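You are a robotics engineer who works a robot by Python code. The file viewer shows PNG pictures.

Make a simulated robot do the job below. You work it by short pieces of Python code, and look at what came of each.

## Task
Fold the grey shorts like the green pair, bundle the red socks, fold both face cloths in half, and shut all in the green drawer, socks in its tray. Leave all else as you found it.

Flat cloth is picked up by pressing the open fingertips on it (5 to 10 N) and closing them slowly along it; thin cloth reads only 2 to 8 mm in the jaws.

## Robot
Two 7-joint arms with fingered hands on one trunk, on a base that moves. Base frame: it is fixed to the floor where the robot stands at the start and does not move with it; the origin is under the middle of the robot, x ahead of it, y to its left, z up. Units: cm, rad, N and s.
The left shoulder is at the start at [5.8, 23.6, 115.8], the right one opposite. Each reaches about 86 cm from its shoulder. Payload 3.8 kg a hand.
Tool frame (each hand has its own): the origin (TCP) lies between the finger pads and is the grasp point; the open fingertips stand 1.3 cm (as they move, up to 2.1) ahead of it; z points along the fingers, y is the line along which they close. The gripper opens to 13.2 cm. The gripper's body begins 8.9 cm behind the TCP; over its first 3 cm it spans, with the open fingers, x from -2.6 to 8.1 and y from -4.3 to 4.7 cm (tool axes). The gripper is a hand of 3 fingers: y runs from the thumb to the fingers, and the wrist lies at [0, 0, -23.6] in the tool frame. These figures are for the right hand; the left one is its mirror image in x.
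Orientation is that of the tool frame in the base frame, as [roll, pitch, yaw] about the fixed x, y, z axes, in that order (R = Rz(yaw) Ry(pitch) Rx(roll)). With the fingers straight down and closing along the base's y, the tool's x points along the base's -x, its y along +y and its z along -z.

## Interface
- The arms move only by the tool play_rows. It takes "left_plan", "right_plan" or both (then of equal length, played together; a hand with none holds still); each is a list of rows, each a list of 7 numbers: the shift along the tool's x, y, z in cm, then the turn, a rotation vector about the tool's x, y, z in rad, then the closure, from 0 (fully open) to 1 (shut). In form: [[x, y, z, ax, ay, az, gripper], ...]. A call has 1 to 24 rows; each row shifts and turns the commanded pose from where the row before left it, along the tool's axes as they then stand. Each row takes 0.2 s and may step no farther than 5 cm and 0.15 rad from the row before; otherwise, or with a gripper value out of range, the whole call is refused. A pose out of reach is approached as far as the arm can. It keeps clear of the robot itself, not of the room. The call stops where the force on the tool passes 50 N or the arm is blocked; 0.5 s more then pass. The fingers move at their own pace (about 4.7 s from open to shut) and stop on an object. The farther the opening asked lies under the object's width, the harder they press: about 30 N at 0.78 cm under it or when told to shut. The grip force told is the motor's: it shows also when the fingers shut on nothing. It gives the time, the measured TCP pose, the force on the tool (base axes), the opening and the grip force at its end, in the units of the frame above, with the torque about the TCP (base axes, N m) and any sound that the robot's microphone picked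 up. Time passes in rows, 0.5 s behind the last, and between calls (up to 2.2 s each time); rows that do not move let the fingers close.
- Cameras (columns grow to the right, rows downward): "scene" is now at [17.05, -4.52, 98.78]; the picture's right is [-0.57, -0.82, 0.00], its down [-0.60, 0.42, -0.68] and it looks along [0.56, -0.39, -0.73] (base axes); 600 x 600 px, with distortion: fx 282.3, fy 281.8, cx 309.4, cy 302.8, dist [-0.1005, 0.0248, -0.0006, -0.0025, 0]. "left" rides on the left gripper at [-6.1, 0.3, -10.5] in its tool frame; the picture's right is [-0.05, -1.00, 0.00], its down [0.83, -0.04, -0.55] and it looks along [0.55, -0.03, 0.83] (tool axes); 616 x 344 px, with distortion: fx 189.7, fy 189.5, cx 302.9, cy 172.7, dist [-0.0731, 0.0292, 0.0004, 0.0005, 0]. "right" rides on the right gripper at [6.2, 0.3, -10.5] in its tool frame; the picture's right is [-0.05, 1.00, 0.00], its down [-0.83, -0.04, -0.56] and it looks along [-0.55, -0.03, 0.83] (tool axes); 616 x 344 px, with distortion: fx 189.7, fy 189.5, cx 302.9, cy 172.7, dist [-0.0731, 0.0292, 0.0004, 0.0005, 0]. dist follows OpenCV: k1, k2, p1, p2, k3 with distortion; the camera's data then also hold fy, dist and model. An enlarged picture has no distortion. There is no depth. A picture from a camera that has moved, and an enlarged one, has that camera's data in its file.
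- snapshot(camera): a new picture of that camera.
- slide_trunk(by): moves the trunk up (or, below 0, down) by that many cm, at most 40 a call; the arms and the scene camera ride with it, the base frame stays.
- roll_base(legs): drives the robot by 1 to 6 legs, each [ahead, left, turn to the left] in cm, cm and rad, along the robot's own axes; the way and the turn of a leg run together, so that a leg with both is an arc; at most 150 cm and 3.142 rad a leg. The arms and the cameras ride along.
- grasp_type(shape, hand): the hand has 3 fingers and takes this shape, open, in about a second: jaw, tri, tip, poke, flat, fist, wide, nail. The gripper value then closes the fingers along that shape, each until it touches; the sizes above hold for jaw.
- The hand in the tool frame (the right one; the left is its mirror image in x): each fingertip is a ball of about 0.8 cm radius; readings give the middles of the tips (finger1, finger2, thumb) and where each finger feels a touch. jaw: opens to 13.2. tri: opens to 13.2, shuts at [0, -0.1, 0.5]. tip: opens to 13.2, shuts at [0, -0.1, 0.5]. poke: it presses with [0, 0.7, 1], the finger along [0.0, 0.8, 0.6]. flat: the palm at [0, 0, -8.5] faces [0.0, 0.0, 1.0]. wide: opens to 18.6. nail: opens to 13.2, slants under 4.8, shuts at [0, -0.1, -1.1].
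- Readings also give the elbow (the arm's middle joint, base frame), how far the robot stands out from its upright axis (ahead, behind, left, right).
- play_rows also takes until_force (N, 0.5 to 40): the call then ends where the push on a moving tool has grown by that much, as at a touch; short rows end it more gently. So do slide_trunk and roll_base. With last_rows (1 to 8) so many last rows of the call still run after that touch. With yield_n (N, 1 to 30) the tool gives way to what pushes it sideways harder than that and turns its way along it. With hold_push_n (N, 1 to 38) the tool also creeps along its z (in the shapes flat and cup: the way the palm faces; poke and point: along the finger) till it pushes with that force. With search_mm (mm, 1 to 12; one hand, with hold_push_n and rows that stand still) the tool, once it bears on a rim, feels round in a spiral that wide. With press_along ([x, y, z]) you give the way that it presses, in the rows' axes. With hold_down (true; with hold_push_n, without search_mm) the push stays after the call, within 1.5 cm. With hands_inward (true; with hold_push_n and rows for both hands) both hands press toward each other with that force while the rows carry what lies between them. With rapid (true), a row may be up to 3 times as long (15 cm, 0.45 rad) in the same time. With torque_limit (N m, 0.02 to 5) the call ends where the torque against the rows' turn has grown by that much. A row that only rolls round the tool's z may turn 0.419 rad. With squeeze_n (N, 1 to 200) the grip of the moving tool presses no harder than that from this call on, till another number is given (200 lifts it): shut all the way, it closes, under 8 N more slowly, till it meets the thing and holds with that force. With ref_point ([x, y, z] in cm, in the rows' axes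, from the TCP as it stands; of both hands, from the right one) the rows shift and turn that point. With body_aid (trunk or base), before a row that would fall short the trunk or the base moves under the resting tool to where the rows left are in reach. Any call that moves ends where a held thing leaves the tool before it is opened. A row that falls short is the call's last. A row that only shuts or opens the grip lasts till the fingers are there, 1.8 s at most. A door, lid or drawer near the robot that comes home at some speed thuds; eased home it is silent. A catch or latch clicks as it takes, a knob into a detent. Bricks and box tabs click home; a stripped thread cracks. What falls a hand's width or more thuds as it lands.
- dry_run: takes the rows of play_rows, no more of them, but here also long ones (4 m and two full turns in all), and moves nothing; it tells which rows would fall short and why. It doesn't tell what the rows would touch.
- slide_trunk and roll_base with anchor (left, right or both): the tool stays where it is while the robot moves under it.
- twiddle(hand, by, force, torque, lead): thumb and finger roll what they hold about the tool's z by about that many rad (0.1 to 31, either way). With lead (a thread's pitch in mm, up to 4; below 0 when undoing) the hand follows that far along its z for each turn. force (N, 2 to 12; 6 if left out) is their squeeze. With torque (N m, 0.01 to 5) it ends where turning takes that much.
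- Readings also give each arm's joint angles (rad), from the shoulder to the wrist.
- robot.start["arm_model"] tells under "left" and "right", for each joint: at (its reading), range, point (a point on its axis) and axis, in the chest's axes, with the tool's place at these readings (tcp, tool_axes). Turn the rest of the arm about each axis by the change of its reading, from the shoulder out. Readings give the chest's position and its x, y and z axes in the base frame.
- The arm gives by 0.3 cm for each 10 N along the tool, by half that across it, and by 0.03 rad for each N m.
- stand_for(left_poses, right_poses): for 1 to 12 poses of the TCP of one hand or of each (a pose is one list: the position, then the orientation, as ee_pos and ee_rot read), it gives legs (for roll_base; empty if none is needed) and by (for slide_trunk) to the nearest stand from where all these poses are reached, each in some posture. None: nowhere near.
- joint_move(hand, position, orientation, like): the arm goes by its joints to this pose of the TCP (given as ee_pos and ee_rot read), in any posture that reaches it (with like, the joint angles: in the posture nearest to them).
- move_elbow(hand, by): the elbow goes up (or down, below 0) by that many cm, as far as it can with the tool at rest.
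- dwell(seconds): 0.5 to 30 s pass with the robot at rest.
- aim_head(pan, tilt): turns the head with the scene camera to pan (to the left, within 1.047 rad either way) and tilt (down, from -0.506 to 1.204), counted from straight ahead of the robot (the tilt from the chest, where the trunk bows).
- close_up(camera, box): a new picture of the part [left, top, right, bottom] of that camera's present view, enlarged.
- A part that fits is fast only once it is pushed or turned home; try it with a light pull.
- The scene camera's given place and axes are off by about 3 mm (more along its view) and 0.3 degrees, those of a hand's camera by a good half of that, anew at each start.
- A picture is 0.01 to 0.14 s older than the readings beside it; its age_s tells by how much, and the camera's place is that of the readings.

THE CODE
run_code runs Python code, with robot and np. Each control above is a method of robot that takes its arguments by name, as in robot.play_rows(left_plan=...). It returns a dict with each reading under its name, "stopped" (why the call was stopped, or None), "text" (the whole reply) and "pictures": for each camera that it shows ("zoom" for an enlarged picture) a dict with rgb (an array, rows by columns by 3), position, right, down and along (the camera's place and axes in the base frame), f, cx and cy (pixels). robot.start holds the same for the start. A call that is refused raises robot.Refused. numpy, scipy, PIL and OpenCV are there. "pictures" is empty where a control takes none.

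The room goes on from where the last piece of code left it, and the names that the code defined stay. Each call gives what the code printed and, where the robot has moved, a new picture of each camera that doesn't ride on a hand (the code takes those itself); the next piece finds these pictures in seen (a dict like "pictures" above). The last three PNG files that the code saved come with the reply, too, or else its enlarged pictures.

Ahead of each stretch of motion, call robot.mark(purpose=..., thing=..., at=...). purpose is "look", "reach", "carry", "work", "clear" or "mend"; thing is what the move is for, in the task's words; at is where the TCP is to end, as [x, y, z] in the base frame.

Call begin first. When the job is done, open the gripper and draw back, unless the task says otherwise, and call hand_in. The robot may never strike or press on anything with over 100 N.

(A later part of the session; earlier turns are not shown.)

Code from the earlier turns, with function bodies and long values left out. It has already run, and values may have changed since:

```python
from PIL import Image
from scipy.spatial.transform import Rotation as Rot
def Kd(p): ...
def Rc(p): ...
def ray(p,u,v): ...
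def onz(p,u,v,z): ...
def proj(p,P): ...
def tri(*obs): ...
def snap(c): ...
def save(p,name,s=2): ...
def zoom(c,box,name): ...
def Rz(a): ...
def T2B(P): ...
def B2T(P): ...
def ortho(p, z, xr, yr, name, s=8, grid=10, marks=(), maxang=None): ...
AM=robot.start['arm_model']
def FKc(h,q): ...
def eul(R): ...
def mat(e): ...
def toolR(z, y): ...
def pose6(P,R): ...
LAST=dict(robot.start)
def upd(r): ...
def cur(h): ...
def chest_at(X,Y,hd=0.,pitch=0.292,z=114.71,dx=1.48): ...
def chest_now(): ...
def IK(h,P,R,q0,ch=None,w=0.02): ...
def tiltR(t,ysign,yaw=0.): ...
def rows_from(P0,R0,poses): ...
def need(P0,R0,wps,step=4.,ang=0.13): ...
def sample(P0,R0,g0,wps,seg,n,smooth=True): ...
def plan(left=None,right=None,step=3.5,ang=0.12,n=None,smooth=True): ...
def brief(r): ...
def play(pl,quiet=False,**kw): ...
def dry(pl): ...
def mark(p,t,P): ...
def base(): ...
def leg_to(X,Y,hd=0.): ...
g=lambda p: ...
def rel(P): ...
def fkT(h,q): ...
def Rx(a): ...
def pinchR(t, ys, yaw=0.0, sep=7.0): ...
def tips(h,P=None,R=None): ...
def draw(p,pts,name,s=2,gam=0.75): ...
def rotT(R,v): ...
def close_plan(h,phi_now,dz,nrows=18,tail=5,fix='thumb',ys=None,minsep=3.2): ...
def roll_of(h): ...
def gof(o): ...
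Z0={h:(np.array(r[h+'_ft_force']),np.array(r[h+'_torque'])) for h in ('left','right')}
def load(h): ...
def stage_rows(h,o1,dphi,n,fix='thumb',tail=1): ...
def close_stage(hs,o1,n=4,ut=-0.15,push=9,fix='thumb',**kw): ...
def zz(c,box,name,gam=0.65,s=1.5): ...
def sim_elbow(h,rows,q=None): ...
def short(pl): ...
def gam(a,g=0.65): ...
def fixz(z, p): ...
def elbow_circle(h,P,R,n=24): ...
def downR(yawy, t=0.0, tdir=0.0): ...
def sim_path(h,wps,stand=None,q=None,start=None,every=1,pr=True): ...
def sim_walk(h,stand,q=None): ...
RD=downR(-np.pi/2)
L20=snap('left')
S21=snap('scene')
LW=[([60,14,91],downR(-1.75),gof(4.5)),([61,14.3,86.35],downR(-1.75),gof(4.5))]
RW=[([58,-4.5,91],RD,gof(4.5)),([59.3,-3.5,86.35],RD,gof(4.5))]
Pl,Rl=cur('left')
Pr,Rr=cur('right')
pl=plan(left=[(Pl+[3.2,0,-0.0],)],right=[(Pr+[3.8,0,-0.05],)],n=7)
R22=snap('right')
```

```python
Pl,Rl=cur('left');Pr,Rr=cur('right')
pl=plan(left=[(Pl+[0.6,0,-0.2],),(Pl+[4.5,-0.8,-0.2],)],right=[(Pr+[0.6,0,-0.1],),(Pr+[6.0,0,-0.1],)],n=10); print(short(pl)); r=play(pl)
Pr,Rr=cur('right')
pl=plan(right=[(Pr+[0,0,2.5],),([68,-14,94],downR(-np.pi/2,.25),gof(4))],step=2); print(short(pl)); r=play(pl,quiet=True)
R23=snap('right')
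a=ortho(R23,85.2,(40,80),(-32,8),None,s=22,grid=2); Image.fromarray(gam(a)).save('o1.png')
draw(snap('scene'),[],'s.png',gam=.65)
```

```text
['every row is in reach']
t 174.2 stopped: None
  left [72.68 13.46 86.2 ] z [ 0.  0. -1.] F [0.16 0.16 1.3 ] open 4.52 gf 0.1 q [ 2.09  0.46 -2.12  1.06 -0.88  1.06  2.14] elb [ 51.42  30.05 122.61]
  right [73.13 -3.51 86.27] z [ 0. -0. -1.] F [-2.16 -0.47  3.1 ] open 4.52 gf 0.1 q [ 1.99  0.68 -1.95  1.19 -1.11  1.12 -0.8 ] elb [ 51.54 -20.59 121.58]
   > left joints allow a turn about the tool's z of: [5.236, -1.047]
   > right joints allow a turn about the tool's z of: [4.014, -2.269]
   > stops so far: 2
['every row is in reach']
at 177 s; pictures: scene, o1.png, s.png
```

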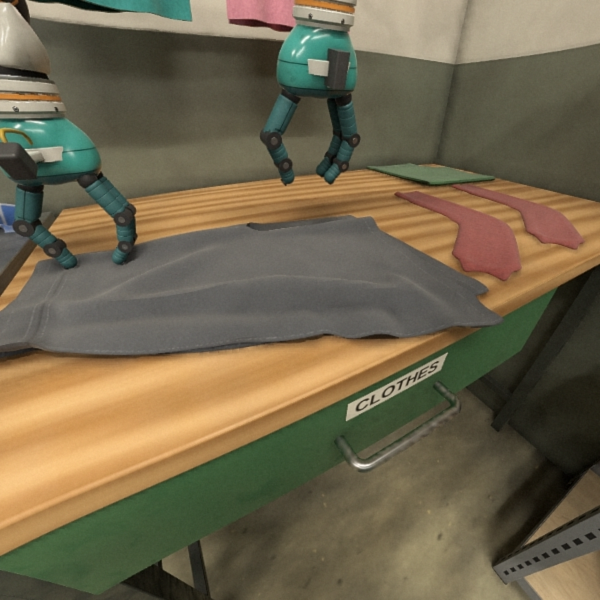

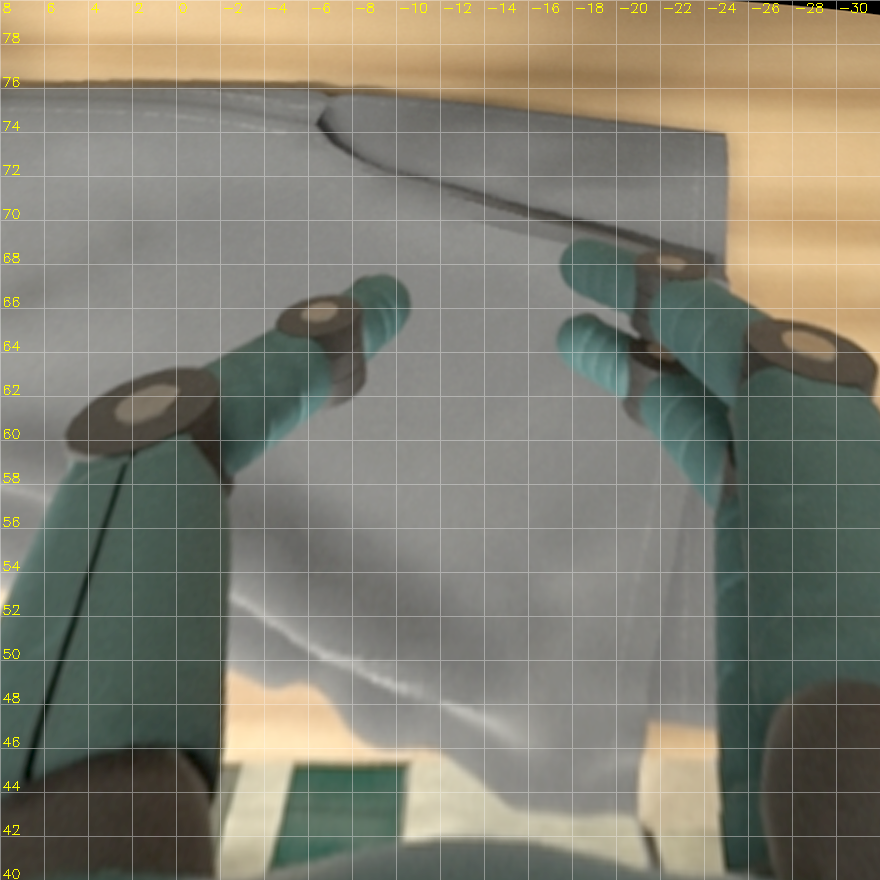

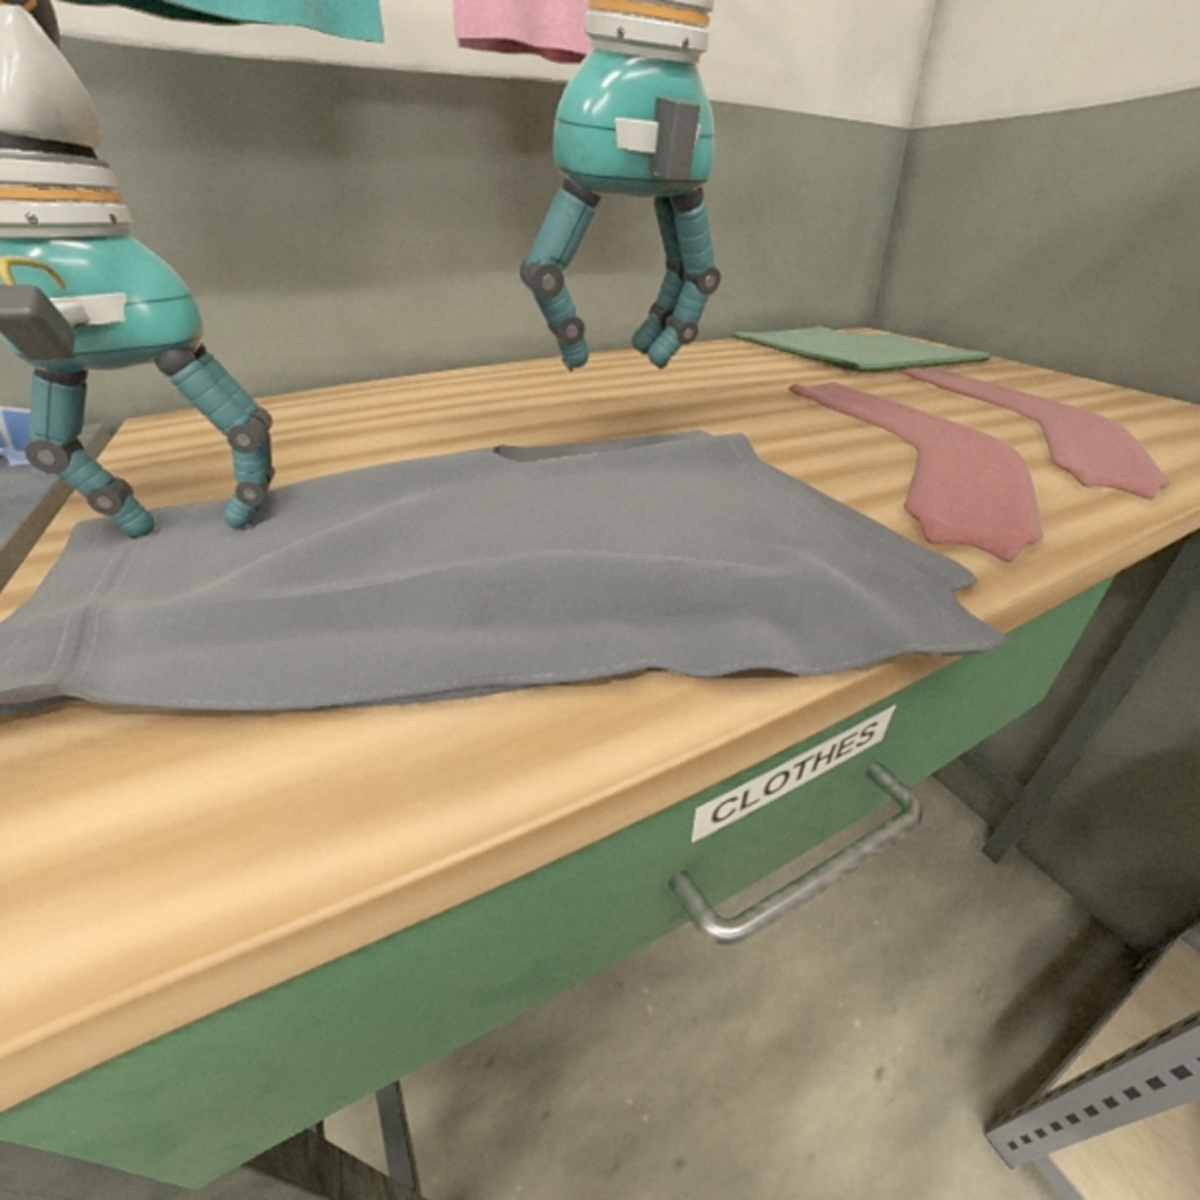

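```python
ps=snap('scene'); pl_=snap('left'); pr_=snap('right')
save(gam(ps['rgb']),'s.png'); save(gam(pl_['rgb']),'l.png'); save(gam(pr_['rgb']),'r.png')
print(cur('left'),cur('right'),base())
```

```text
(array([72.72, 13.48, 86.19]), array([[ 0.88, -0.47,  0.  ],
       [-0.47, -0.88,  0.  ],
       [ 0.  , -0.  , -1.  ]])) (array([ 68.11, -14.06,  93.9 ]), array([[ 0.92, -0.31,  0.24],
       [-0.3 , -0.95, -0.07],
       [ 0.25, -0.  , -0.97]])) (array([13.86,  7.87]), 0.009000000000000008)
at 177 s; pictures: s.png, l.png, r.png
```

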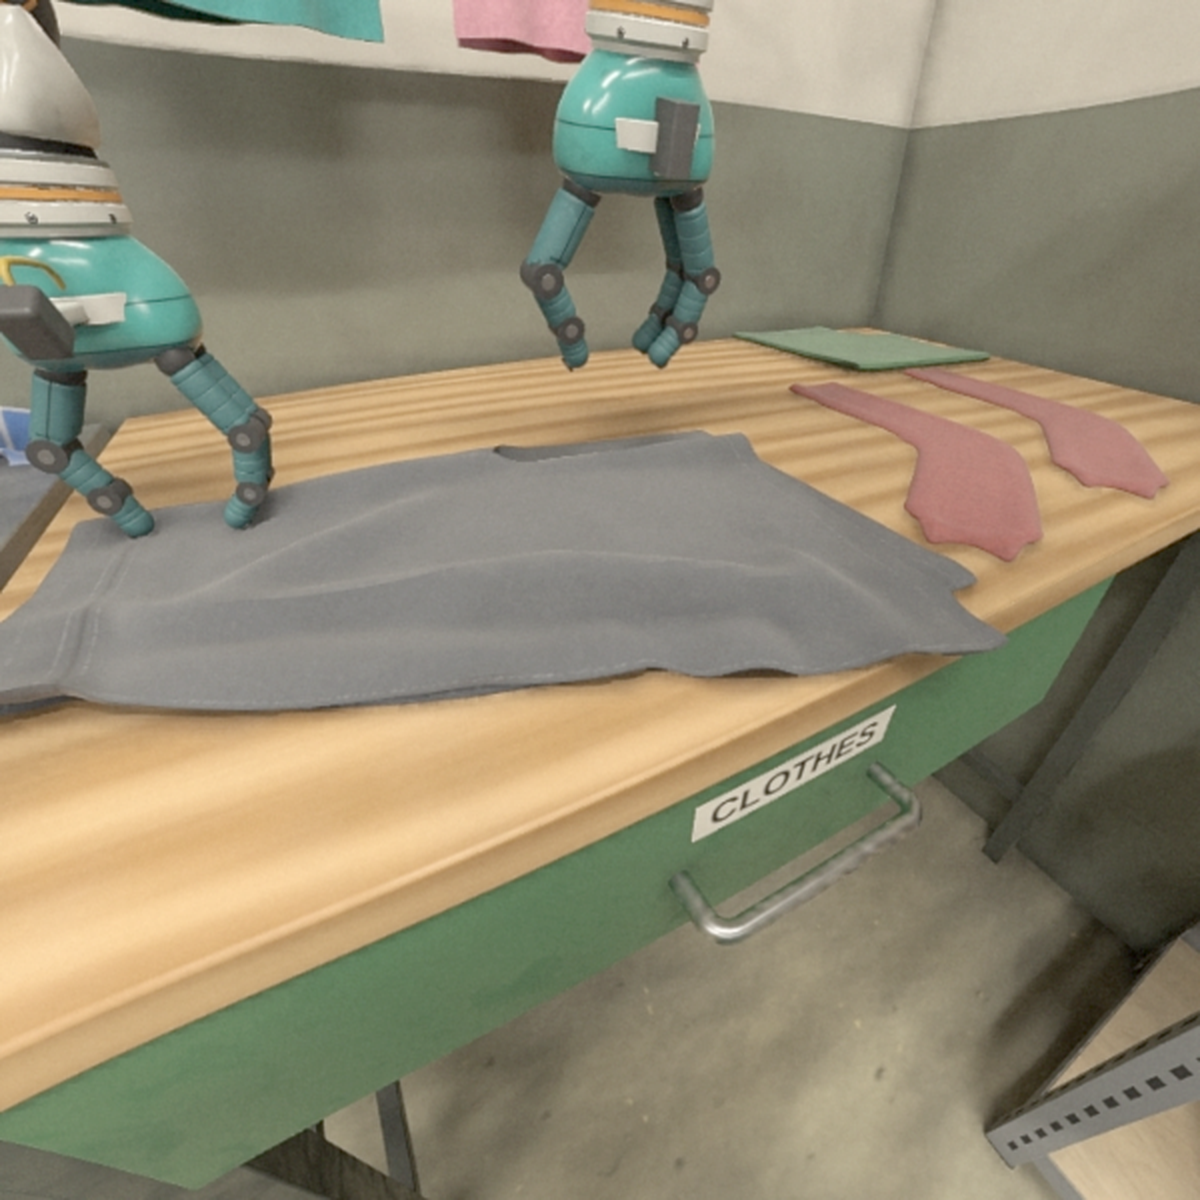

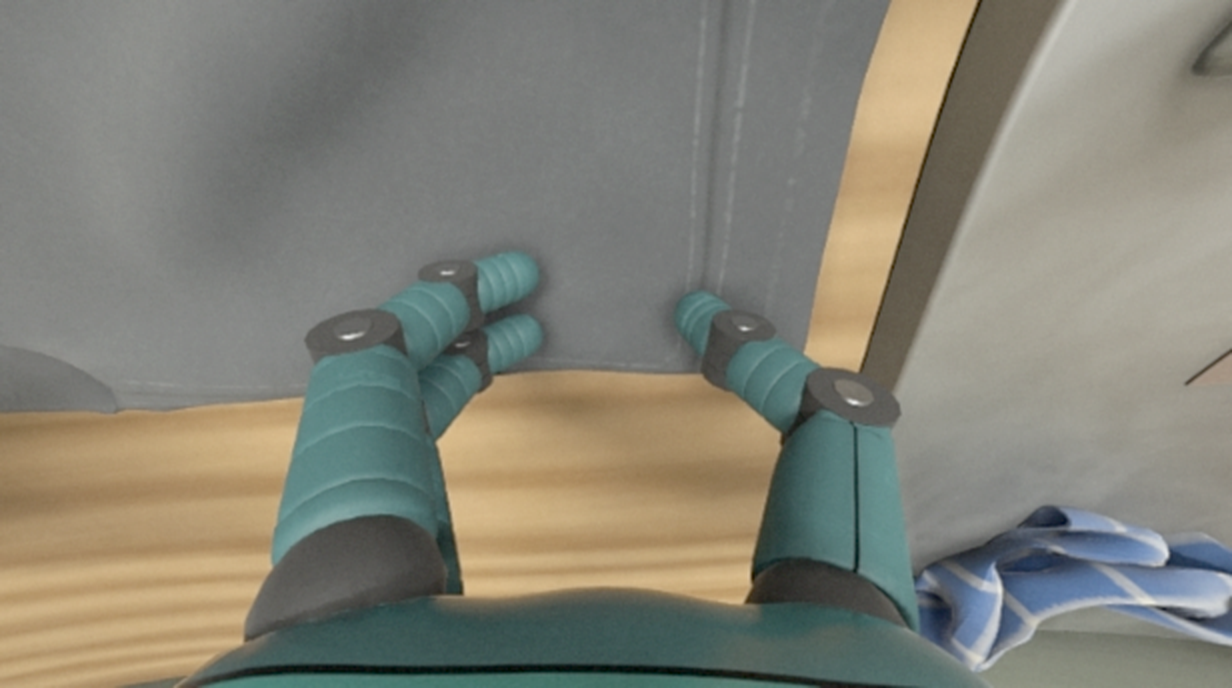

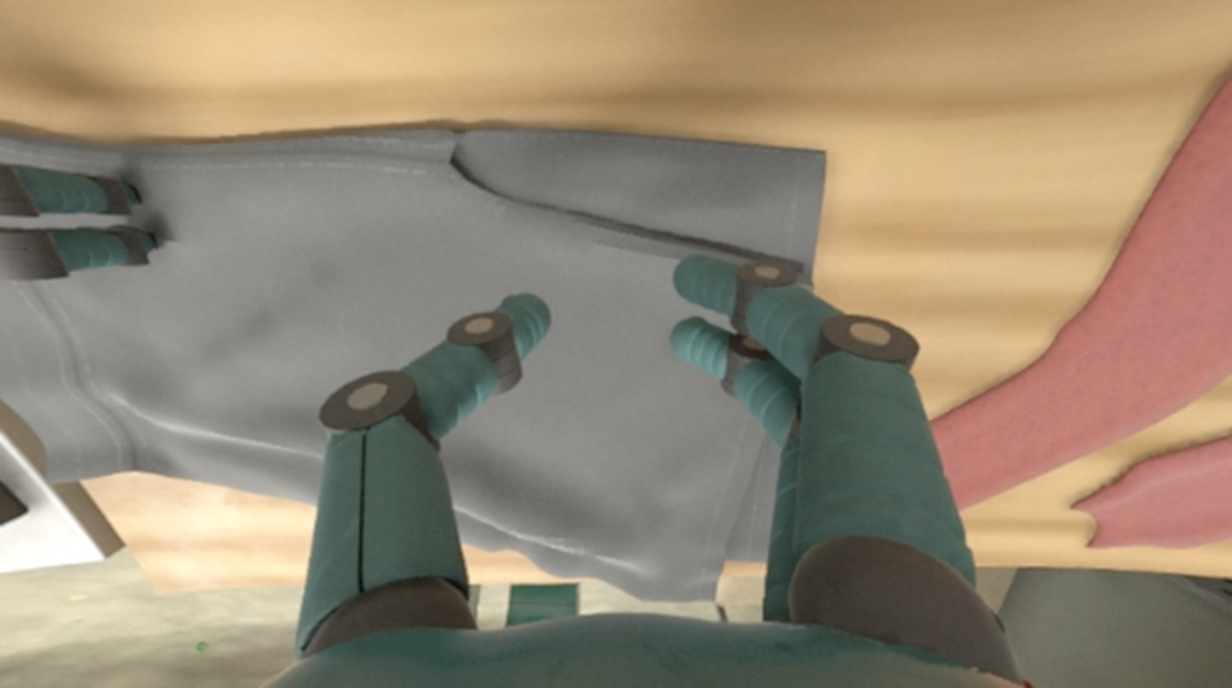

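```python
ortho(ps,85.0,(38,112),(-92,30),'o1.png',s=9,grid=10)
ortho(pr_,85.0,(38,90),(-45,30),'o2.png',s=12,grid=10)
print(LAST.keys() if isinstance(LAST,dict) else LAST)
print(LAST.get('text') if isinstance(LAST,dict) else '')
```

```text
dict_keys(['stopped', 'text', 't', 'left_ee_pos', 'left_ee_rot', 'left_ft_force', 'left_torque', 'left_opening', 'left_grip_force', 'left_shape', 'left_fingertips', 'left_joint angles', 'left_elbow', 'right_ee_pos', 'right_ee_rot', 'right_ft_force', 'right_torque', 'right_opening', 'right_grip_force', 'right_shape', 'right_fingertips', 'right_joint angles', 'right_elbow', 'trunk travel left (down, up)', 'robot x, y, heading', 'stands out', 'chest position', 'chest axes', 'head pan, tilt', 'pictures', 'arm_model', "left joints allow a turn about the tool's z of", "right joints allow a turn about the tool's z of", 'the right forearm leant on something, up to 28 N', 'stops so far', 'stopped in row 3 (right hand)', 'the right forearm leant on something, up to 16 N', 'stopped in leg 1', 'left_mean force', 'left_touch', 'right_mean force', 'right_touch', 'right hand out of reach, approached as far as the arm can', 'stopped in row 6 (right hand)'])
t: 177.0
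left_ee_pos: [73.39, -9.13, 86.19]
left_ee_rot: [-3.138, -0.002, -0.487]
left_ft_force: [-0.3, -0.2, 0.9]
left_torque: [0.06, -0.04, 0.01]
left_opening: 4.45
left_grip_force: 0.1
left_shape: jaw
left_fingertips: [[-1.19, 3.15, 0.55], [1.23, 3.04, 0.51], [0.03, -3.24, 0.48]]
left_joint angles: [2.087, 0.459, -2.121, 1.058, -0.876, 1.063, 2.138]
left_elbow: [58.01, 13.09, 122.61]
right_ee_pos: [60.68, -33.99, 93.9]
right_ee_rot: [-3.14, -0.25, -0.311]
right_ft_force: [0.1, -0.3, 0.1]
right_torque: [0.05, 0.02, 0.01]
right_opening: 3.95
right_grip_force: 0.2
right_shape: jaw
right_fingertips: [[1.23, 2.75, 0.5], [-1.22, 2.79, 0.5], [-0.02, -2.91, 0.37]]
right_joint angles: [2.26, 1.162, -2.126, 1.833, -1.414, 0.909, -0.552]
right_elbow: [31.4, -44.32, 130.41]
right joints allow a turn about the tool's z of: [3.665, -2.443]
trunk travel left (down, up): [-44.4, 3.8]
robot x, y, heading: [15.59, 3.31, -0.298]
stands out: [64.0, 28.0, 30.0, 49.0]
chest position: [17.08, 3.16, 114.94]
chest axes: [[0.9169, -0.2831, -0.2812], [0.295, 0.9555, 0.0], [0.2687, -0.083, 0.9596]]
head pan, tilt: [-0.497, 0.62]
stops so far: 2
at 177 s; pictures: o1.png, o2.png
```

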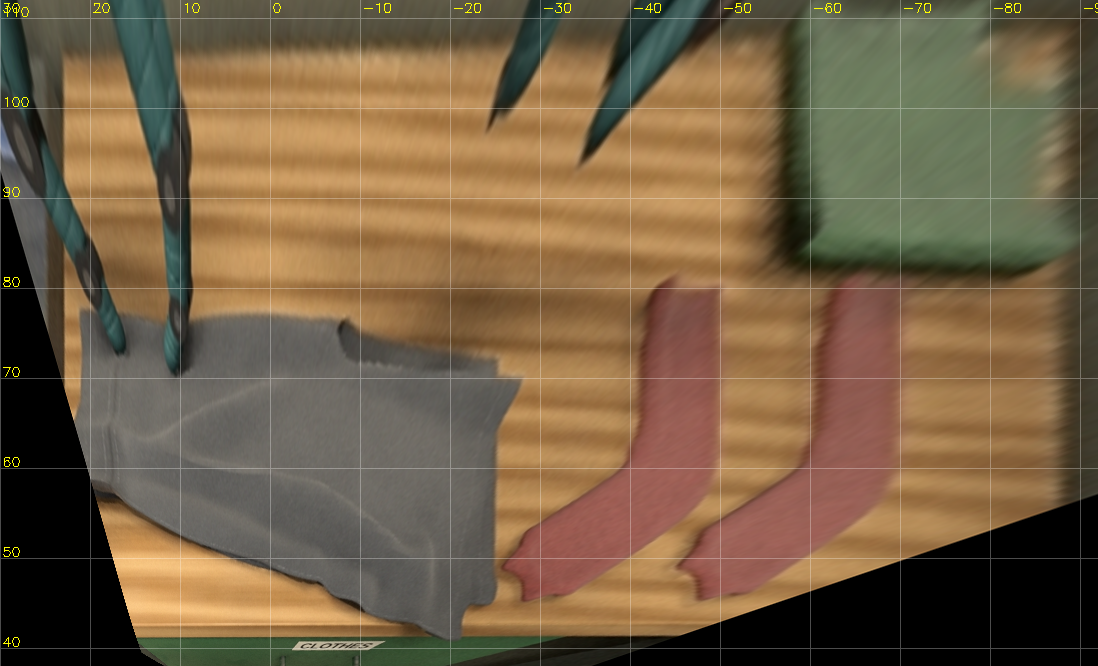

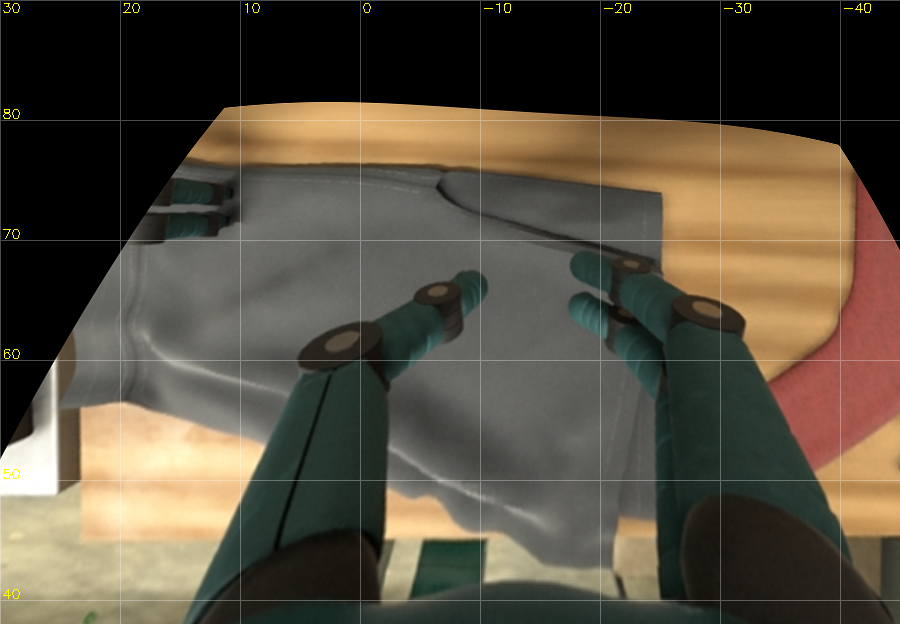

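```python
Z0['right']=(np.array(LAST['right_ft_force']),np.array(LAST['right_torque']))
Rk=downR(-np.pi/2,0.1)
mark('reach','grey shorts',(65.3,-20.3,86.4))
pl=plan(right=[((65.3,-20.3,88.2),Rk,gof(2.6)),((65.3,-20.3,86.5),Rk,gof(2.6))],step=2.0)
print(len(pl['right_plan']))
sim_elbow('right',pl['right_plan'])
r=play(pl)
print(np.array(r['right_ft_force'])-Z0['right'][0], r.get('right_touch'))
pr_=snap('right'); save(gam(pr_['rgb']),'r.png')
```

```text
6
t 178.6 stopped: None
  left [72.72 13.49 86.21] z [ 0.  0. -1.] F [-0.25  0.13  0.9 ] open 4.41 gf 0.0 q [ 2.09  0.46 -2.12  1.06 -0.88  1.06  2.14] elb [ 51.33  30.01 122.7 ]
  right [ 65.25 -20.31  86.52] z [ 0.1 -0.  -1. ] F [0.1  0.03 0.2 ] open 2.51 gf 0.0 q [ 2.1   1.22 -2.17  1.77 -1.35  0.88 -0.76] elb [ 43.2  -35.31 126.69]
   > right joints allow a turn about the tool's z of: [3.84, -2.269]
   > stops so far: 2
[0.  0.3 0.1] None
at 179 s; pictures: scene, r.png
```

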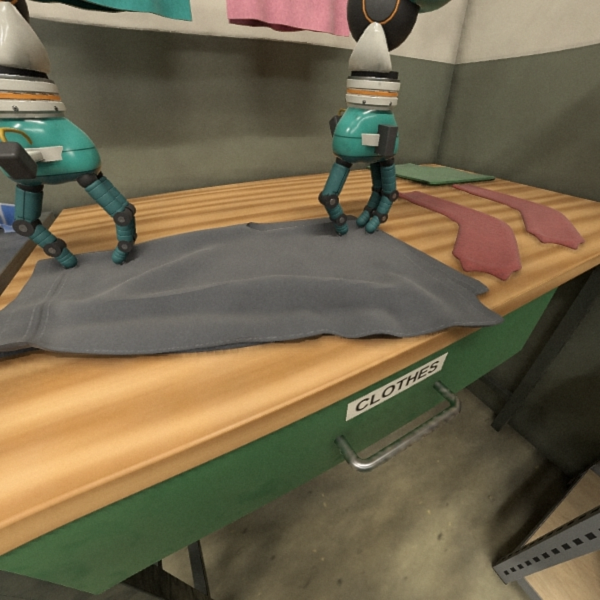

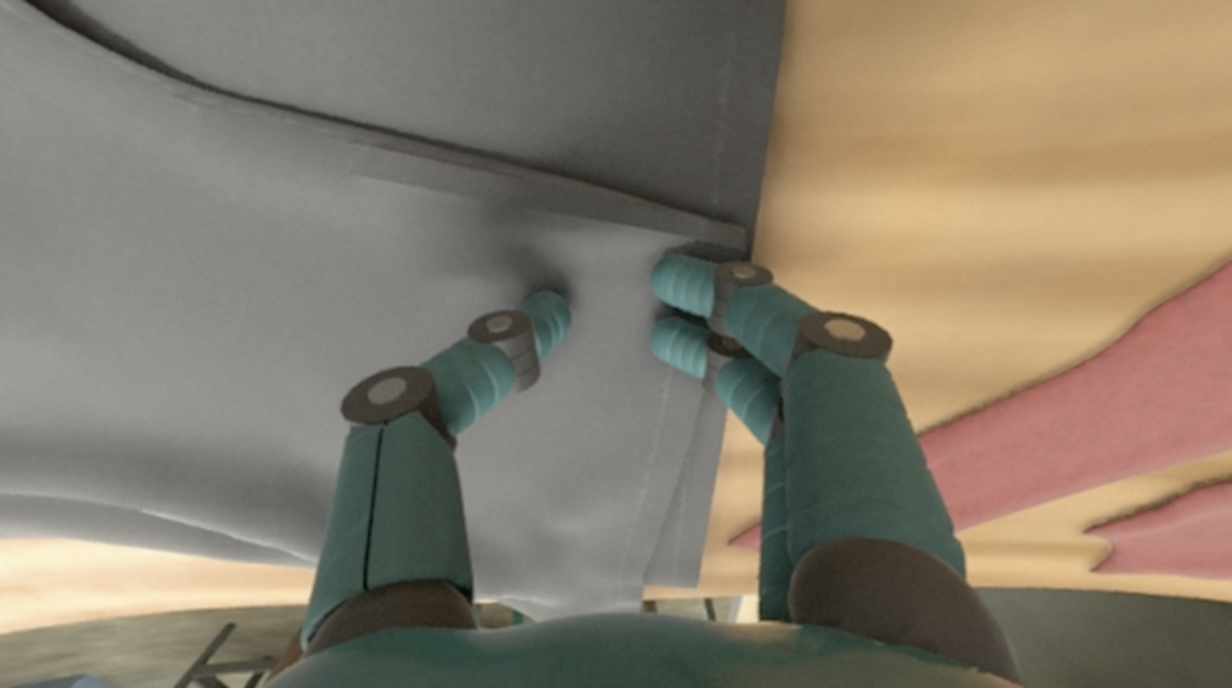

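```python
zz('right',[130,20,430,190],'z1.png',0.6,1.5)
zz('scene',[230,180,430,280],'z2.png',0.6,1.5)
zz('left',[0,100,200,260],'z3.png',0.6,1.5)
```

```text
at 179 s; pictures: z1.png, z2.png, z3.png
```

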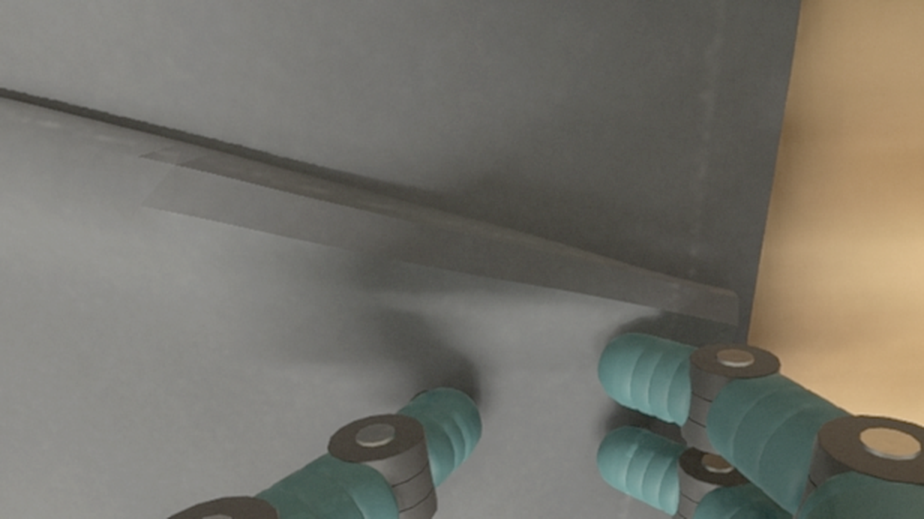

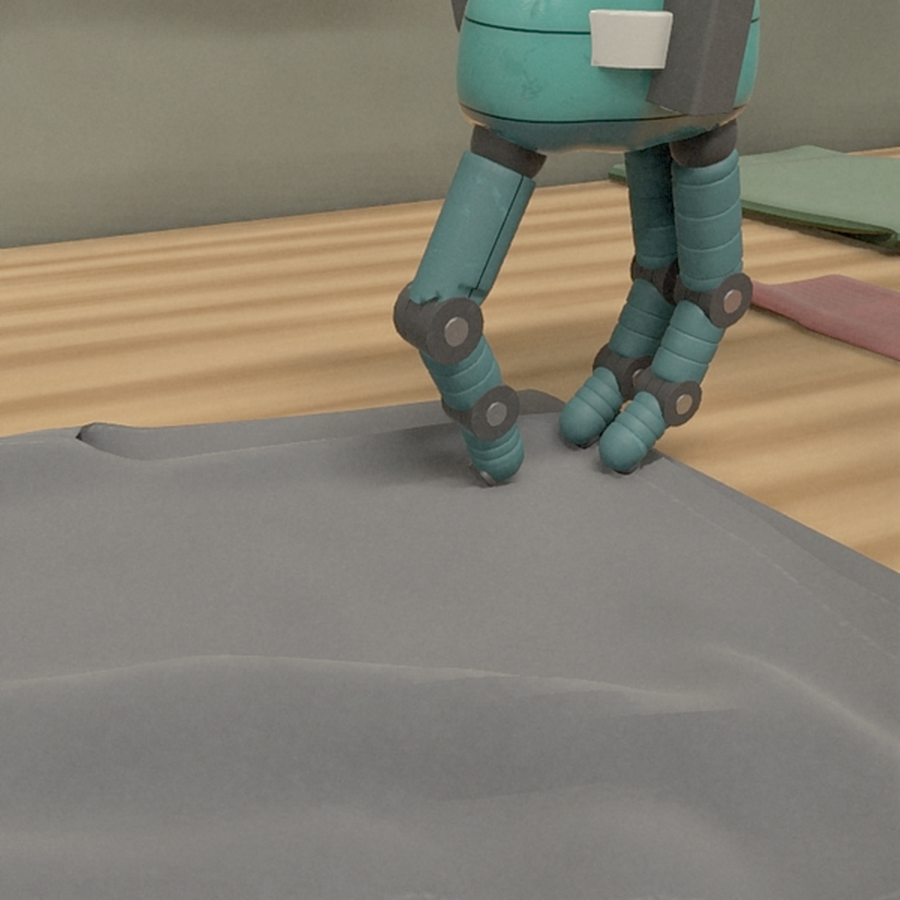

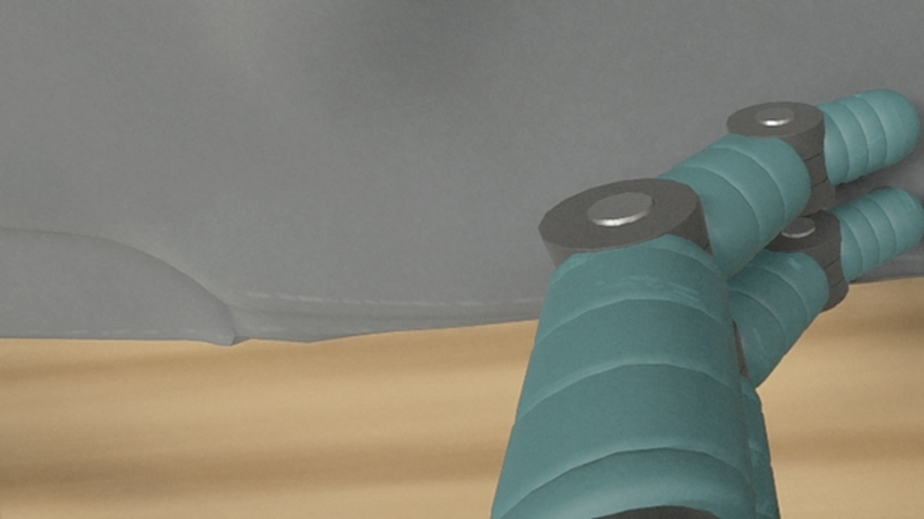

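```python
RD=downR(-np.pi/2)
def pairposes(c,yaw,t,sep=17.5):
    # right hand at +X side for yaw=0; pitch t toward +X(table)
    d=np.array([np.cos(yaw),np.sin(yaw),0]); c=np.array(c,float)
    R=downR(-np.pi/2+yaw,0)
    # pitch about the fold line so that fingers point along the thumb side
    R=rotT(R,d*t)
    return (c-d*sep/2,R),(c+d*sep/2,R)
L,Rr=pairposes((61.75,-4.2,86.2),0,0); print(L[0],Rr[0])
L,Rr=pairposes((68,5,108),-np.pi/2,0.5); print(L[0],Rr[0],B2T(L[1][:,2]),B2T(L[1][:,1]))
seq1=[((61.75,-4.2,86.2),0,0),((61.75,-4.2,98),0,0),((62,-3,108),-0.3,0.0),((65,1,109),-1.0,0.2),((69,5,108),-np.pi/2,0.45)]
seq2=[((63,5,102),-np.pi/2,0.6),((53,5,93),-np.pi/2,0.9),((43,5,86.5),-np.pi/2,1.25)]
for i,h in enumerate(['left','right']):
    q=sim_path(h,[pairposes(*s)[i] for s in seq1])
    st=pairposes(*seq1[-1])[i]
    for stand in [(0,8,0)]:
        q2=q
        for s in np.linspace(0,1,6)[1:]:
            q2,e,pts=IK(h,st[0],st[1],q2,chest_at(13.8+(stand[0]-13.8)*s,8,0))
        print('walk',pts[3],e)
        sim_path(h,[pairposes(*s)[i] for s in seq2],stand=stand,q=q2,start=st)
```

```text
[53.  -4.2 86.2] [70.5 -4.2 86.2]
[ 68.    13.75 108.  ] [ 68.    -3.75 108.  ] [ 0.48  0.   -0.88] [-0.88 -0.   -0.48]
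left [53.  -4.2 86.2] elb [ 46.17  17.68 129.04] rack 68.4 err 0.00 [ 2.4   0.14 -2.11  1.49 -0.82  0.8   2.93]
left [53.  -4.2 98. ] elb [ 44.01  20.82 135.34] rack 69.0 err 0.00 [ 2.56  0.29 -1.98  1.51 -0.72  1.02  2.87]
left [ 53.64  -0.41 108.  ] elb [ 42.82  26.47 139.02] rack 72.0 err 0.00 [ 2.62  0.49 -1.87  1.52 -0.72  1.25  2.53]
left [ 60.27   8.36 109.  ] elb [ 43.73  32.19 138.55] rack 76.5 err 0.00 [ 2.57  0.66 -1.86  1.6  -1.    1.33  1.82]
left [ 69.    13.75 108.  ] elb [ 44.13  38.76 136.75] rack 82.4 err 0.00 [ 2.49  0.85 -1.91  1.73 -1.37  1.1   1.3 ]
walk [ 35.3   32.33 130.1 ] 0.0015898028391754387
left [ 63.    13.75 102.  ] elb [ 33.76  36.64 132.33] rack 81.9 err 0.00 [ 2.35  0.75 -1.98  1.59 -1.64  0.93  1.4 ]
left [53.   13.75 93.  ] elb [ 35.99  35.91 127.71] rack 83.5 err 0.00 [ 2.21  0.69 -2.05  2.14 -2.46  1.26  2.28]
left [43.   13.75 86.5 ] elb [ 37.6   24.87 115.88] rack 72.9 err 0.00 [ 1.96  0.25 -2.27  2.25 -2.76  1.98  2.78]
right [70.5 -4.2 86.2] elb [ 50.83 -22.17 123.43] rack 25.9 err 0.00 [ 2.04  0.74 -2.    1.35 -1.11  1.05 -0.73]
right [70.5 -4.2 98. ] elb [ 48.67 -23.15 129.3 ] rack 35.1 err 0.00 [ 2.21  0.83 -1.94  1.36 -1.02  1.26 -0.77]
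right [ 70.36  -5.59 108.  ] elb [ 46.35 -23.3  133.65] rack 33.3 err 0.00 [ 2.37  0.87 -1.95  1.27 -0.91  1.44 -0.56]
right [ 69.73  -6.36 109.  ] elb [ 42.66 -27.38 136.41] rack 27.8 err 0.00 [ 2.5   1.02 -2.07  1.53 -0.92  1.17  0.19]
right [ 69.    -3.75 108.  ] elb [ 39.87 -23.74 141.07] rack 27.1 err 0.00 [ 2.72  0.92 -2.3   1.83 -1.2   0.85  1.15]
walk [ 33.24 -18.81 133.52] 0.0014032246034803978
right [ 63.    -3.75 102.  ] elb [ 30.34 -20.25 137.27] rack 27.4 err 0.00 [ 2.56  0.78 -2.38  1.68 -1.47  0.63  1.33]
right [53.   -3.75 93.  ] elb [ 33.88 -22.51 130.97] rack 25.4 err 0.00 [ 2.32  0.81 -2.29  2.25 -2.6   1.13  2.39]
right [43.   -3.75 86.5 ] elb [ 37.8   -9.43 117.73] rack 28.4 err 0.02 [ 2.02  0.29 -2.49  2.37 -2.83  1.97  2.97]
at 179 s; pictures: none, as the robot has not moved
```

```python
def swivel(h,P,R,q0,ch=None,N=60,ds=0.12):
    c,C=ch if ch is not None else chest_now()
    rg=np.array(AM[h]['range'])
    q0,e,pts=IK(h,np.array(P,float),R,q0,ch)
    if e>0.3: return []
    def J(q):
        p0,R0,_,_=FKc(h,q); cols=[]
        for i in range(7):
            d=q.copy(); d[i]+=1e-5; p,Rr,_,_=FKc(h,d); cols.append(np.r_[(p-p0),20*Rot.from_matrix(Rr@R0.T).as_rotvec()]/1e-5)
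        return np.array(cols).T
    res={}
    for sg in (1,-1):
        q=q0.copy(); pv=None; o=[]
        for k in range(N):
            v=np.linalg.svd(J(q))[2][-1]
            if pv is None: v=v*np.sign(v[2])*sg
            elif v@pv<0: v=-v
            pv=v; qn=q+ds*v
            if (qn<rg[:,0]+.03).any() or (qn>rg[:,1]-.03).any(): break
            q,e,pts=IK(h,np.array(P,float),R,qn,ch)
            if e>0.1: break
            o.append((q,pts[3]))
        res[sg]=o
    return res[-1][::-1]+[(q0,IK(h,np.array(P,float),R,q0,ch)[2][3])]+res[1]
def showsw(h,P,R,q0,stand=None,every=4):
    S=swivel(h,P,R,q0,chest_at(*stand) if stand else None)
    print(h,np.array(P),stand,len(S))
    for q,e in S[::every]+S[-1:]: print('   ',np.round(e,0),np.round(q,2))
    return S
qr=np.array([2.72,0.92,-2.3,1.83,-1.2,0.85,1.15]); ql=np.array([2.49,0.85,-1.91,1.73,-1.37,1.1,1.3])
L,Rr=pairposes((69,5,108),-np.pi/2,0.45)
S=showsw('right',*Rr,qr,(13.8,8,0),5)
L,Rr=pairposes((69,5,108),-np.pi/2,0.9)
S=showsw('right',*Rr,qr,(13.8,8,0),5)
S=showsw('right',*Rr,qr,(-4,8,0),5)
L,Rr=pairposes((43,5,86.5),-np.pi/2,1.25)
S=showsw('right',*Rr,S[-1][0],(-4,8,0),5)
```

```text
right [ 69.    -3.75 108.  ] (13.8, 8, 0) 25
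    [ 38. -20. 143.] [ 2.84  0.81 -2.48  1.81 -1.01  0.71  1.04]
    [ 41. -26. 139.] [ 2.63  0.98 -2.15  1.82 -1.3   0.96  1.18]
    [ 44. -29. 133.] [ 2.35  1.07 -1.74  1.83 -1.49  1.22  1.24]
    [ 46. -31. 127.] [ 2.04  1.06 -1.33  1.83 -1.65  1.47  1.24]
    [ 48. -30. 120.] [ 1.76  0.95 -0.92  1.82 -1.83  1.74  1.19]
    [ 50. -28. 114.] [ 1.59  0.79 -0.64  1.81 -2.02  1.96  1.1 ]
right [ 69.    -3.75 108.  ] (13.8, 8, 0) 28
    [ 37. -20. 144.] [ 2.87  0.81 -2.5   2.18 -2.16  0.72  2.16]
    [ 41. -27. 138.] [ 2.62  1.03 -2.16  2.19 -2.14  1.    1.92]
    [ 43. -31. 132.] [ 2.3   1.13 -1.77  2.2  -2.16  1.23  1.75]
    [ 45. -33. 125.] [ 1.96  1.13 -1.36  2.2  -2.22  1.45  1.6 ]
    [ 47. -33. 117.] [ 1.64  1.02 -0.96  2.19 -2.32  1.67  1.41]
    [ 48. -30. 108.] [ 1.39  0.81 -0.63  2.18 -2.5   1.88  1.17]
    [ 48. -28. 105.] [ 1.32  0.7  -0.52  2.18 -2.6   1.96  1.05]
right [ 69.    -3.75 108.  ] (-4, 8, 0) 27
    [ 27. -17. 137.] [ 2.55  0.65 -2.49  1.44 -1.7   0.46  1.53]
    [ 29. -22. 132.] [ 2.35  0.82 -2.09  1.45 -1.9   0.74  1.42]
    [ 31. -26. 127.] [ 2.09  0.9  -1.66  1.46 -2.07  0.98  1.28]
    [ 32. -27. 120.] [ 1.83  0.87 -1.23  1.45 -2.25  1.19  1.12]
    [ 33. -26. 113.] [ 1.6   0.74 -0.82  1.44 -2.47  1.38  0.92]
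    [ 32. -21. 107.] [ 1.45  0.53 -0.45  1.44 -2.74  1.52  0.68]
    [ 32. -20. 106.] [ 1.43  0.48 -0.38  1.43 -2.79  1.54  0.63]
right [43.   -3.75 86.5 ] (-4, 8, 0) 1
    [ 34.  -9. 120.] [ 2.09  0.3  -2.53  2.28 -2.83  1.8   2.97]
    [ 34.  -9. 120.] [ 2.09  0.3  -2.53  2.28 -2.83  1.8   2.97]
at 179 s; pictures: none, as the robot has not moved
```

```python
rng=np.random.default_rng(0)
def allsw(h,P,R,stand,n=60):
    ch=chest_at(*stand); rg=np.array(AM[h]['range']); out=[]
    for k in range(n):
        q0=rg[:,0]+(rg[:,1]-rg[:,0])*rng.random(7)
        q,e,pts=IK(h,np.array(P,float),R,q0,ch,w=0.002)
        if e<0.05: out.append(np.r_[pts[3],q])
    out=np.array(out)
    if len(out)==0: print('none'); return out
    out=out[np.lexsort((out[:,2],out[:,8]>0))]
    last=None
    for o in out:
        if last is None or np.linalg.norm(o[3:]-last[3:])>0.35: print('   ',np.round(o[:3],0),np.round(o[3:],2)); last=o
    return out
for t in (0.9,1.25):
    L,Rr=pairposes((43,5,86.5),-np.pi/2,t)
    print('right',t); o=allsw('right',*Rr,(-4,8,0))
    print('left',t); o=allsw('left',*L,(-4,8,0))
```

```text
right 0.9
    [  5. -16.  82.] [ 0.38  0.08 -0.4   2.33 -0.33 -1.56 -2.74]
    [  2. -10.  82.] [ 0.3  -0.14 -0.3   2.32 -0.4  -1.47 -2.97]
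    [ 12. -26.  86.] [ 0.57  0.44 -0.62  2.34 -0.16 -1.67 -2.31]
    [ 18. -32.  92.] [ 0.79  0.69 -0.86  2.35 -0.01 -1.7  -1.95]
    [ 23. -34.  99.] [ 1.05  0.85 -1.13  2.36  0.11 -1.69 -1.64]
    [ 32. -27. 119.] [ 1.87  0.85 -2.02  2.36  0.34 -1.5  -0.87]
    [ 31. -11. 129.] [ 2.34  0.43 -2.54  2.34  0.41 -1.25 -0.23]
    [  5. -16.  82.] [ 0.37  0.07 -0.39  2.33  2.81  1.55  0.39]
    [ 1. -6. 83.] [ 0.26 -0.27 -0.25  2.32  2.71  1.41  0.04]
    [ 31. -29. 116.] [ 1.73  0.89 -1.88  2.36 -2.83  1.54  2.15]
    [ 32. -17. 127.] [ 2.22  0.58 -2.41  2.34 -2.74  1.33  2.71]
left 0.9
    [14. 36. 85.] [ 0.65  0.26 -0.72  2.22 -0.31 -1.73 -2.31]
    [19. 40. 89.] [ 0.81  0.43 -0.88  2.23 -0.15 -1.79 -2.04]
    [23. 42. 93.] [ 0.97  0.55 -1.03  2.23 -0.02 -1.81 -1.82]
    [28. 43. 99.] [ 1.21  0.65 -1.26  2.24  0.14 -1.79 -1.54]
    [ 31.  42. 107.] [ 1.49  0.7  -1.54  2.24  0.3  -1.73 -1.24]
    [ 34.  39. 115.] [ 1.78  0.67 -1.83  2.24  0.43 -1.62 -0.95]
    [ 26.  16. 131.] [ 2.53  0.08 -2.54  2.21  0.62 -1.05 -0.02]
    [11. 34. 83.] [ 0.56  0.15 -0.65  2.21  2.76  1.68  0.69]
    [ 1. 21. 84.] [ 0.29 -0.3  -0.43  2.2   2.54  1.41  0.21]
    [ 32.  42. 108.] [ 1.51  0.7  -1.56  2.24 -2.83  1.72  1.92]
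    [ 29.  20. 130.] [ 2.44  0.2  -2.46  2.22 -2.51  1.14  2.97]
right 1.25
    [  1. -24.  83.] [ 0.25  0.31 -0.61  2.28 -0.64 -1.14 -2.34]
    [ -6. -11.  83.] [ 0.03 -0.13 -0.37  2.27 -0.54 -0.83 -2.87]
    [  3. -25.  83.] [ 0.29  0.37 -0.65  2.28 -0.64 -1.18 -2.27]
    [  8. -30.  86.] [ 0.44  0.54 -0.81  2.29 -0.62 -1.33 -2.06]
    [ 27. -32. 102.] [ 1.25  0.84 -1.65  2.31 -0.34 -1.77 -1.27]
    [ 34. -18. 116.] [ 1.89  0.55 -2.33  2.29  0.09 -1.87 -0.51]
    [ 34.  -9. 120.] [ 2.09  0.31 -2.54  2.28  0.3  -1.8  -0.17]
    [ -1. -21.  82.] [ 0.19  0.21 -0.54  2.28  2.51  1.06  0.68]
    [ -6. -12.  82.] [ 0.04 -0.09 -0.39  2.27  2.59  0.85  0.32]
    [  4. -26.  84.] [ 0.33  0.41 -0.69  2.29  2.51  1.22  0.92]
    [ 11. -31.  88.] [ 0.53  0.62 -0.9   2.3   2.54  1.41  1.19]
    [ 17. -33.  93.] [ 0.78  0.77 -1.16  2.3   2.62  1.57  1.44]
left 1.25
    [ 6. 37. 82.] [ 0.4   0.24 -0.8   2.17 -0.76 -1.29 -2.23]
    [-5. 25. 83.] [ 0.09 -0.18 -0.54  2.15 -0.79 -0.89 -2.68]
    [10. 40. 84.] [ 0.53  0.35 -0.91  2.18 -0.71 -1.41 -2.09]
    [-7. 20. 85.] [-0.03 -0.37 -0.47  2.15 -0.74 -0.72 -2.92]
    [18. 43. 89.] [ 0.8   0.52 -1.15  2.18 -0.59 -1.63 -1.81]
    [ 30.  41. 101.] [ 1.34  0.62 -1.67  2.19 -0.25 -1.88 -1.26]
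    [ 34.  35. 111.] [ 1.72  0.5  -2.03  2.18  0.07 -1.92 -0.79]
    [ 2. 34. 82.] [ 0.3   0.13 -0.71  2.16  2.35  1.17  0.79]
    [-5. 25. 83.] [ 0.08 -0.19 -0.54  2.15  2.35  0.87  0.44]
    [ 9. 39. 83.] [ 0.48  0.31 -0.87  2.17  2.41  1.37  1.  ]
    [-7. 20. 85.] [-0.03 -0.37 -0.47  2.15  2.41  0.72  0.23]
    [18. 43. 89.] [ 0.77  0.51 -1.13  2.18  2.54  1.61  1.31]
    [23. 44. 93.] [ 0.98  0.59 -1.32  2.19  2.66  1.74  1.51]
    [ 34.  28. 117.] [ 1.96  0.33 -2.25  2.17 -2.83  1.85  2.68]
at 179 s; pictures: none, as the robot has not moved
```

```python
g=gof(7.2)
mark('reach','grey shorts',(53.2,-4.2,86.4))
pl=plan(left=[((71.5,13.2,89.3),None,None),((58,7,90.5),RD,g),((53.2,-3.6,89.5),RD,g),((53.2,-4.2,87.3),RD,g)],
        right=[((65.5,-20,89.3),None,None),((68.5,-14,90),RD,g),((70.5,-4.8,89.5),RD,g),((70.5,-4.2,87.3),RD,g)],step=3.0)
print(len(pl['left_plan']))
print(dry(pl))
r=play(pl)
for h in ('left','right'): Z0[h]=(np.array(LAST[h+'_ft_force']),np.array(LAST[h+'_torque']))
pr_=snap('right'); save(gam(pr_['rgb']),'r.png'); pl_=snap('left'); save(gam(pl_['rgb']),'l.png')
```

```text
11
every row is in reach
left fingertips at the last pose, as now bent (base frame): [[47.3, -22.6, 86.7], [49.7, -23.2, 86.7], [50.4, -17.1, 86.8]]
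right fingertips at the last pose, as now bent (base frame): [[66.5, -27.6, 86.7], [64.2, -26.9, 86.8], [66.6, -23.2, 86.9]]
None
t 181.3 stopped: None
  left [53.2  -4.2  87.23] z [-0.  0. -1.] F [ 0.16 -0.16  0.3 ] open 7.11 gf 0.1 q [ 2.41  0.15 -2.09  1.49 -0.82  0.84  2.92] elb [ 46.26  18.12 129.38]
  right [70.55 -4.2  87.33] z [ 0.  0. -1.] F [ 0.22 -0.03  0.1 ] open 7.26 gf 0.1 q [ 2.06  0.75 -2.01  1.36 -1.09  1.06 -0.74] elb [ 50.62 -22.34 124.21]
   > left joints allow a turn about the tool's z of: [6.109, -0.698]
   > right joints allow a turn about the tool's z of: [4.014, -2.269]
   > stops so far: 2
at 181 s; pictures: scene, r.png, l.png
```

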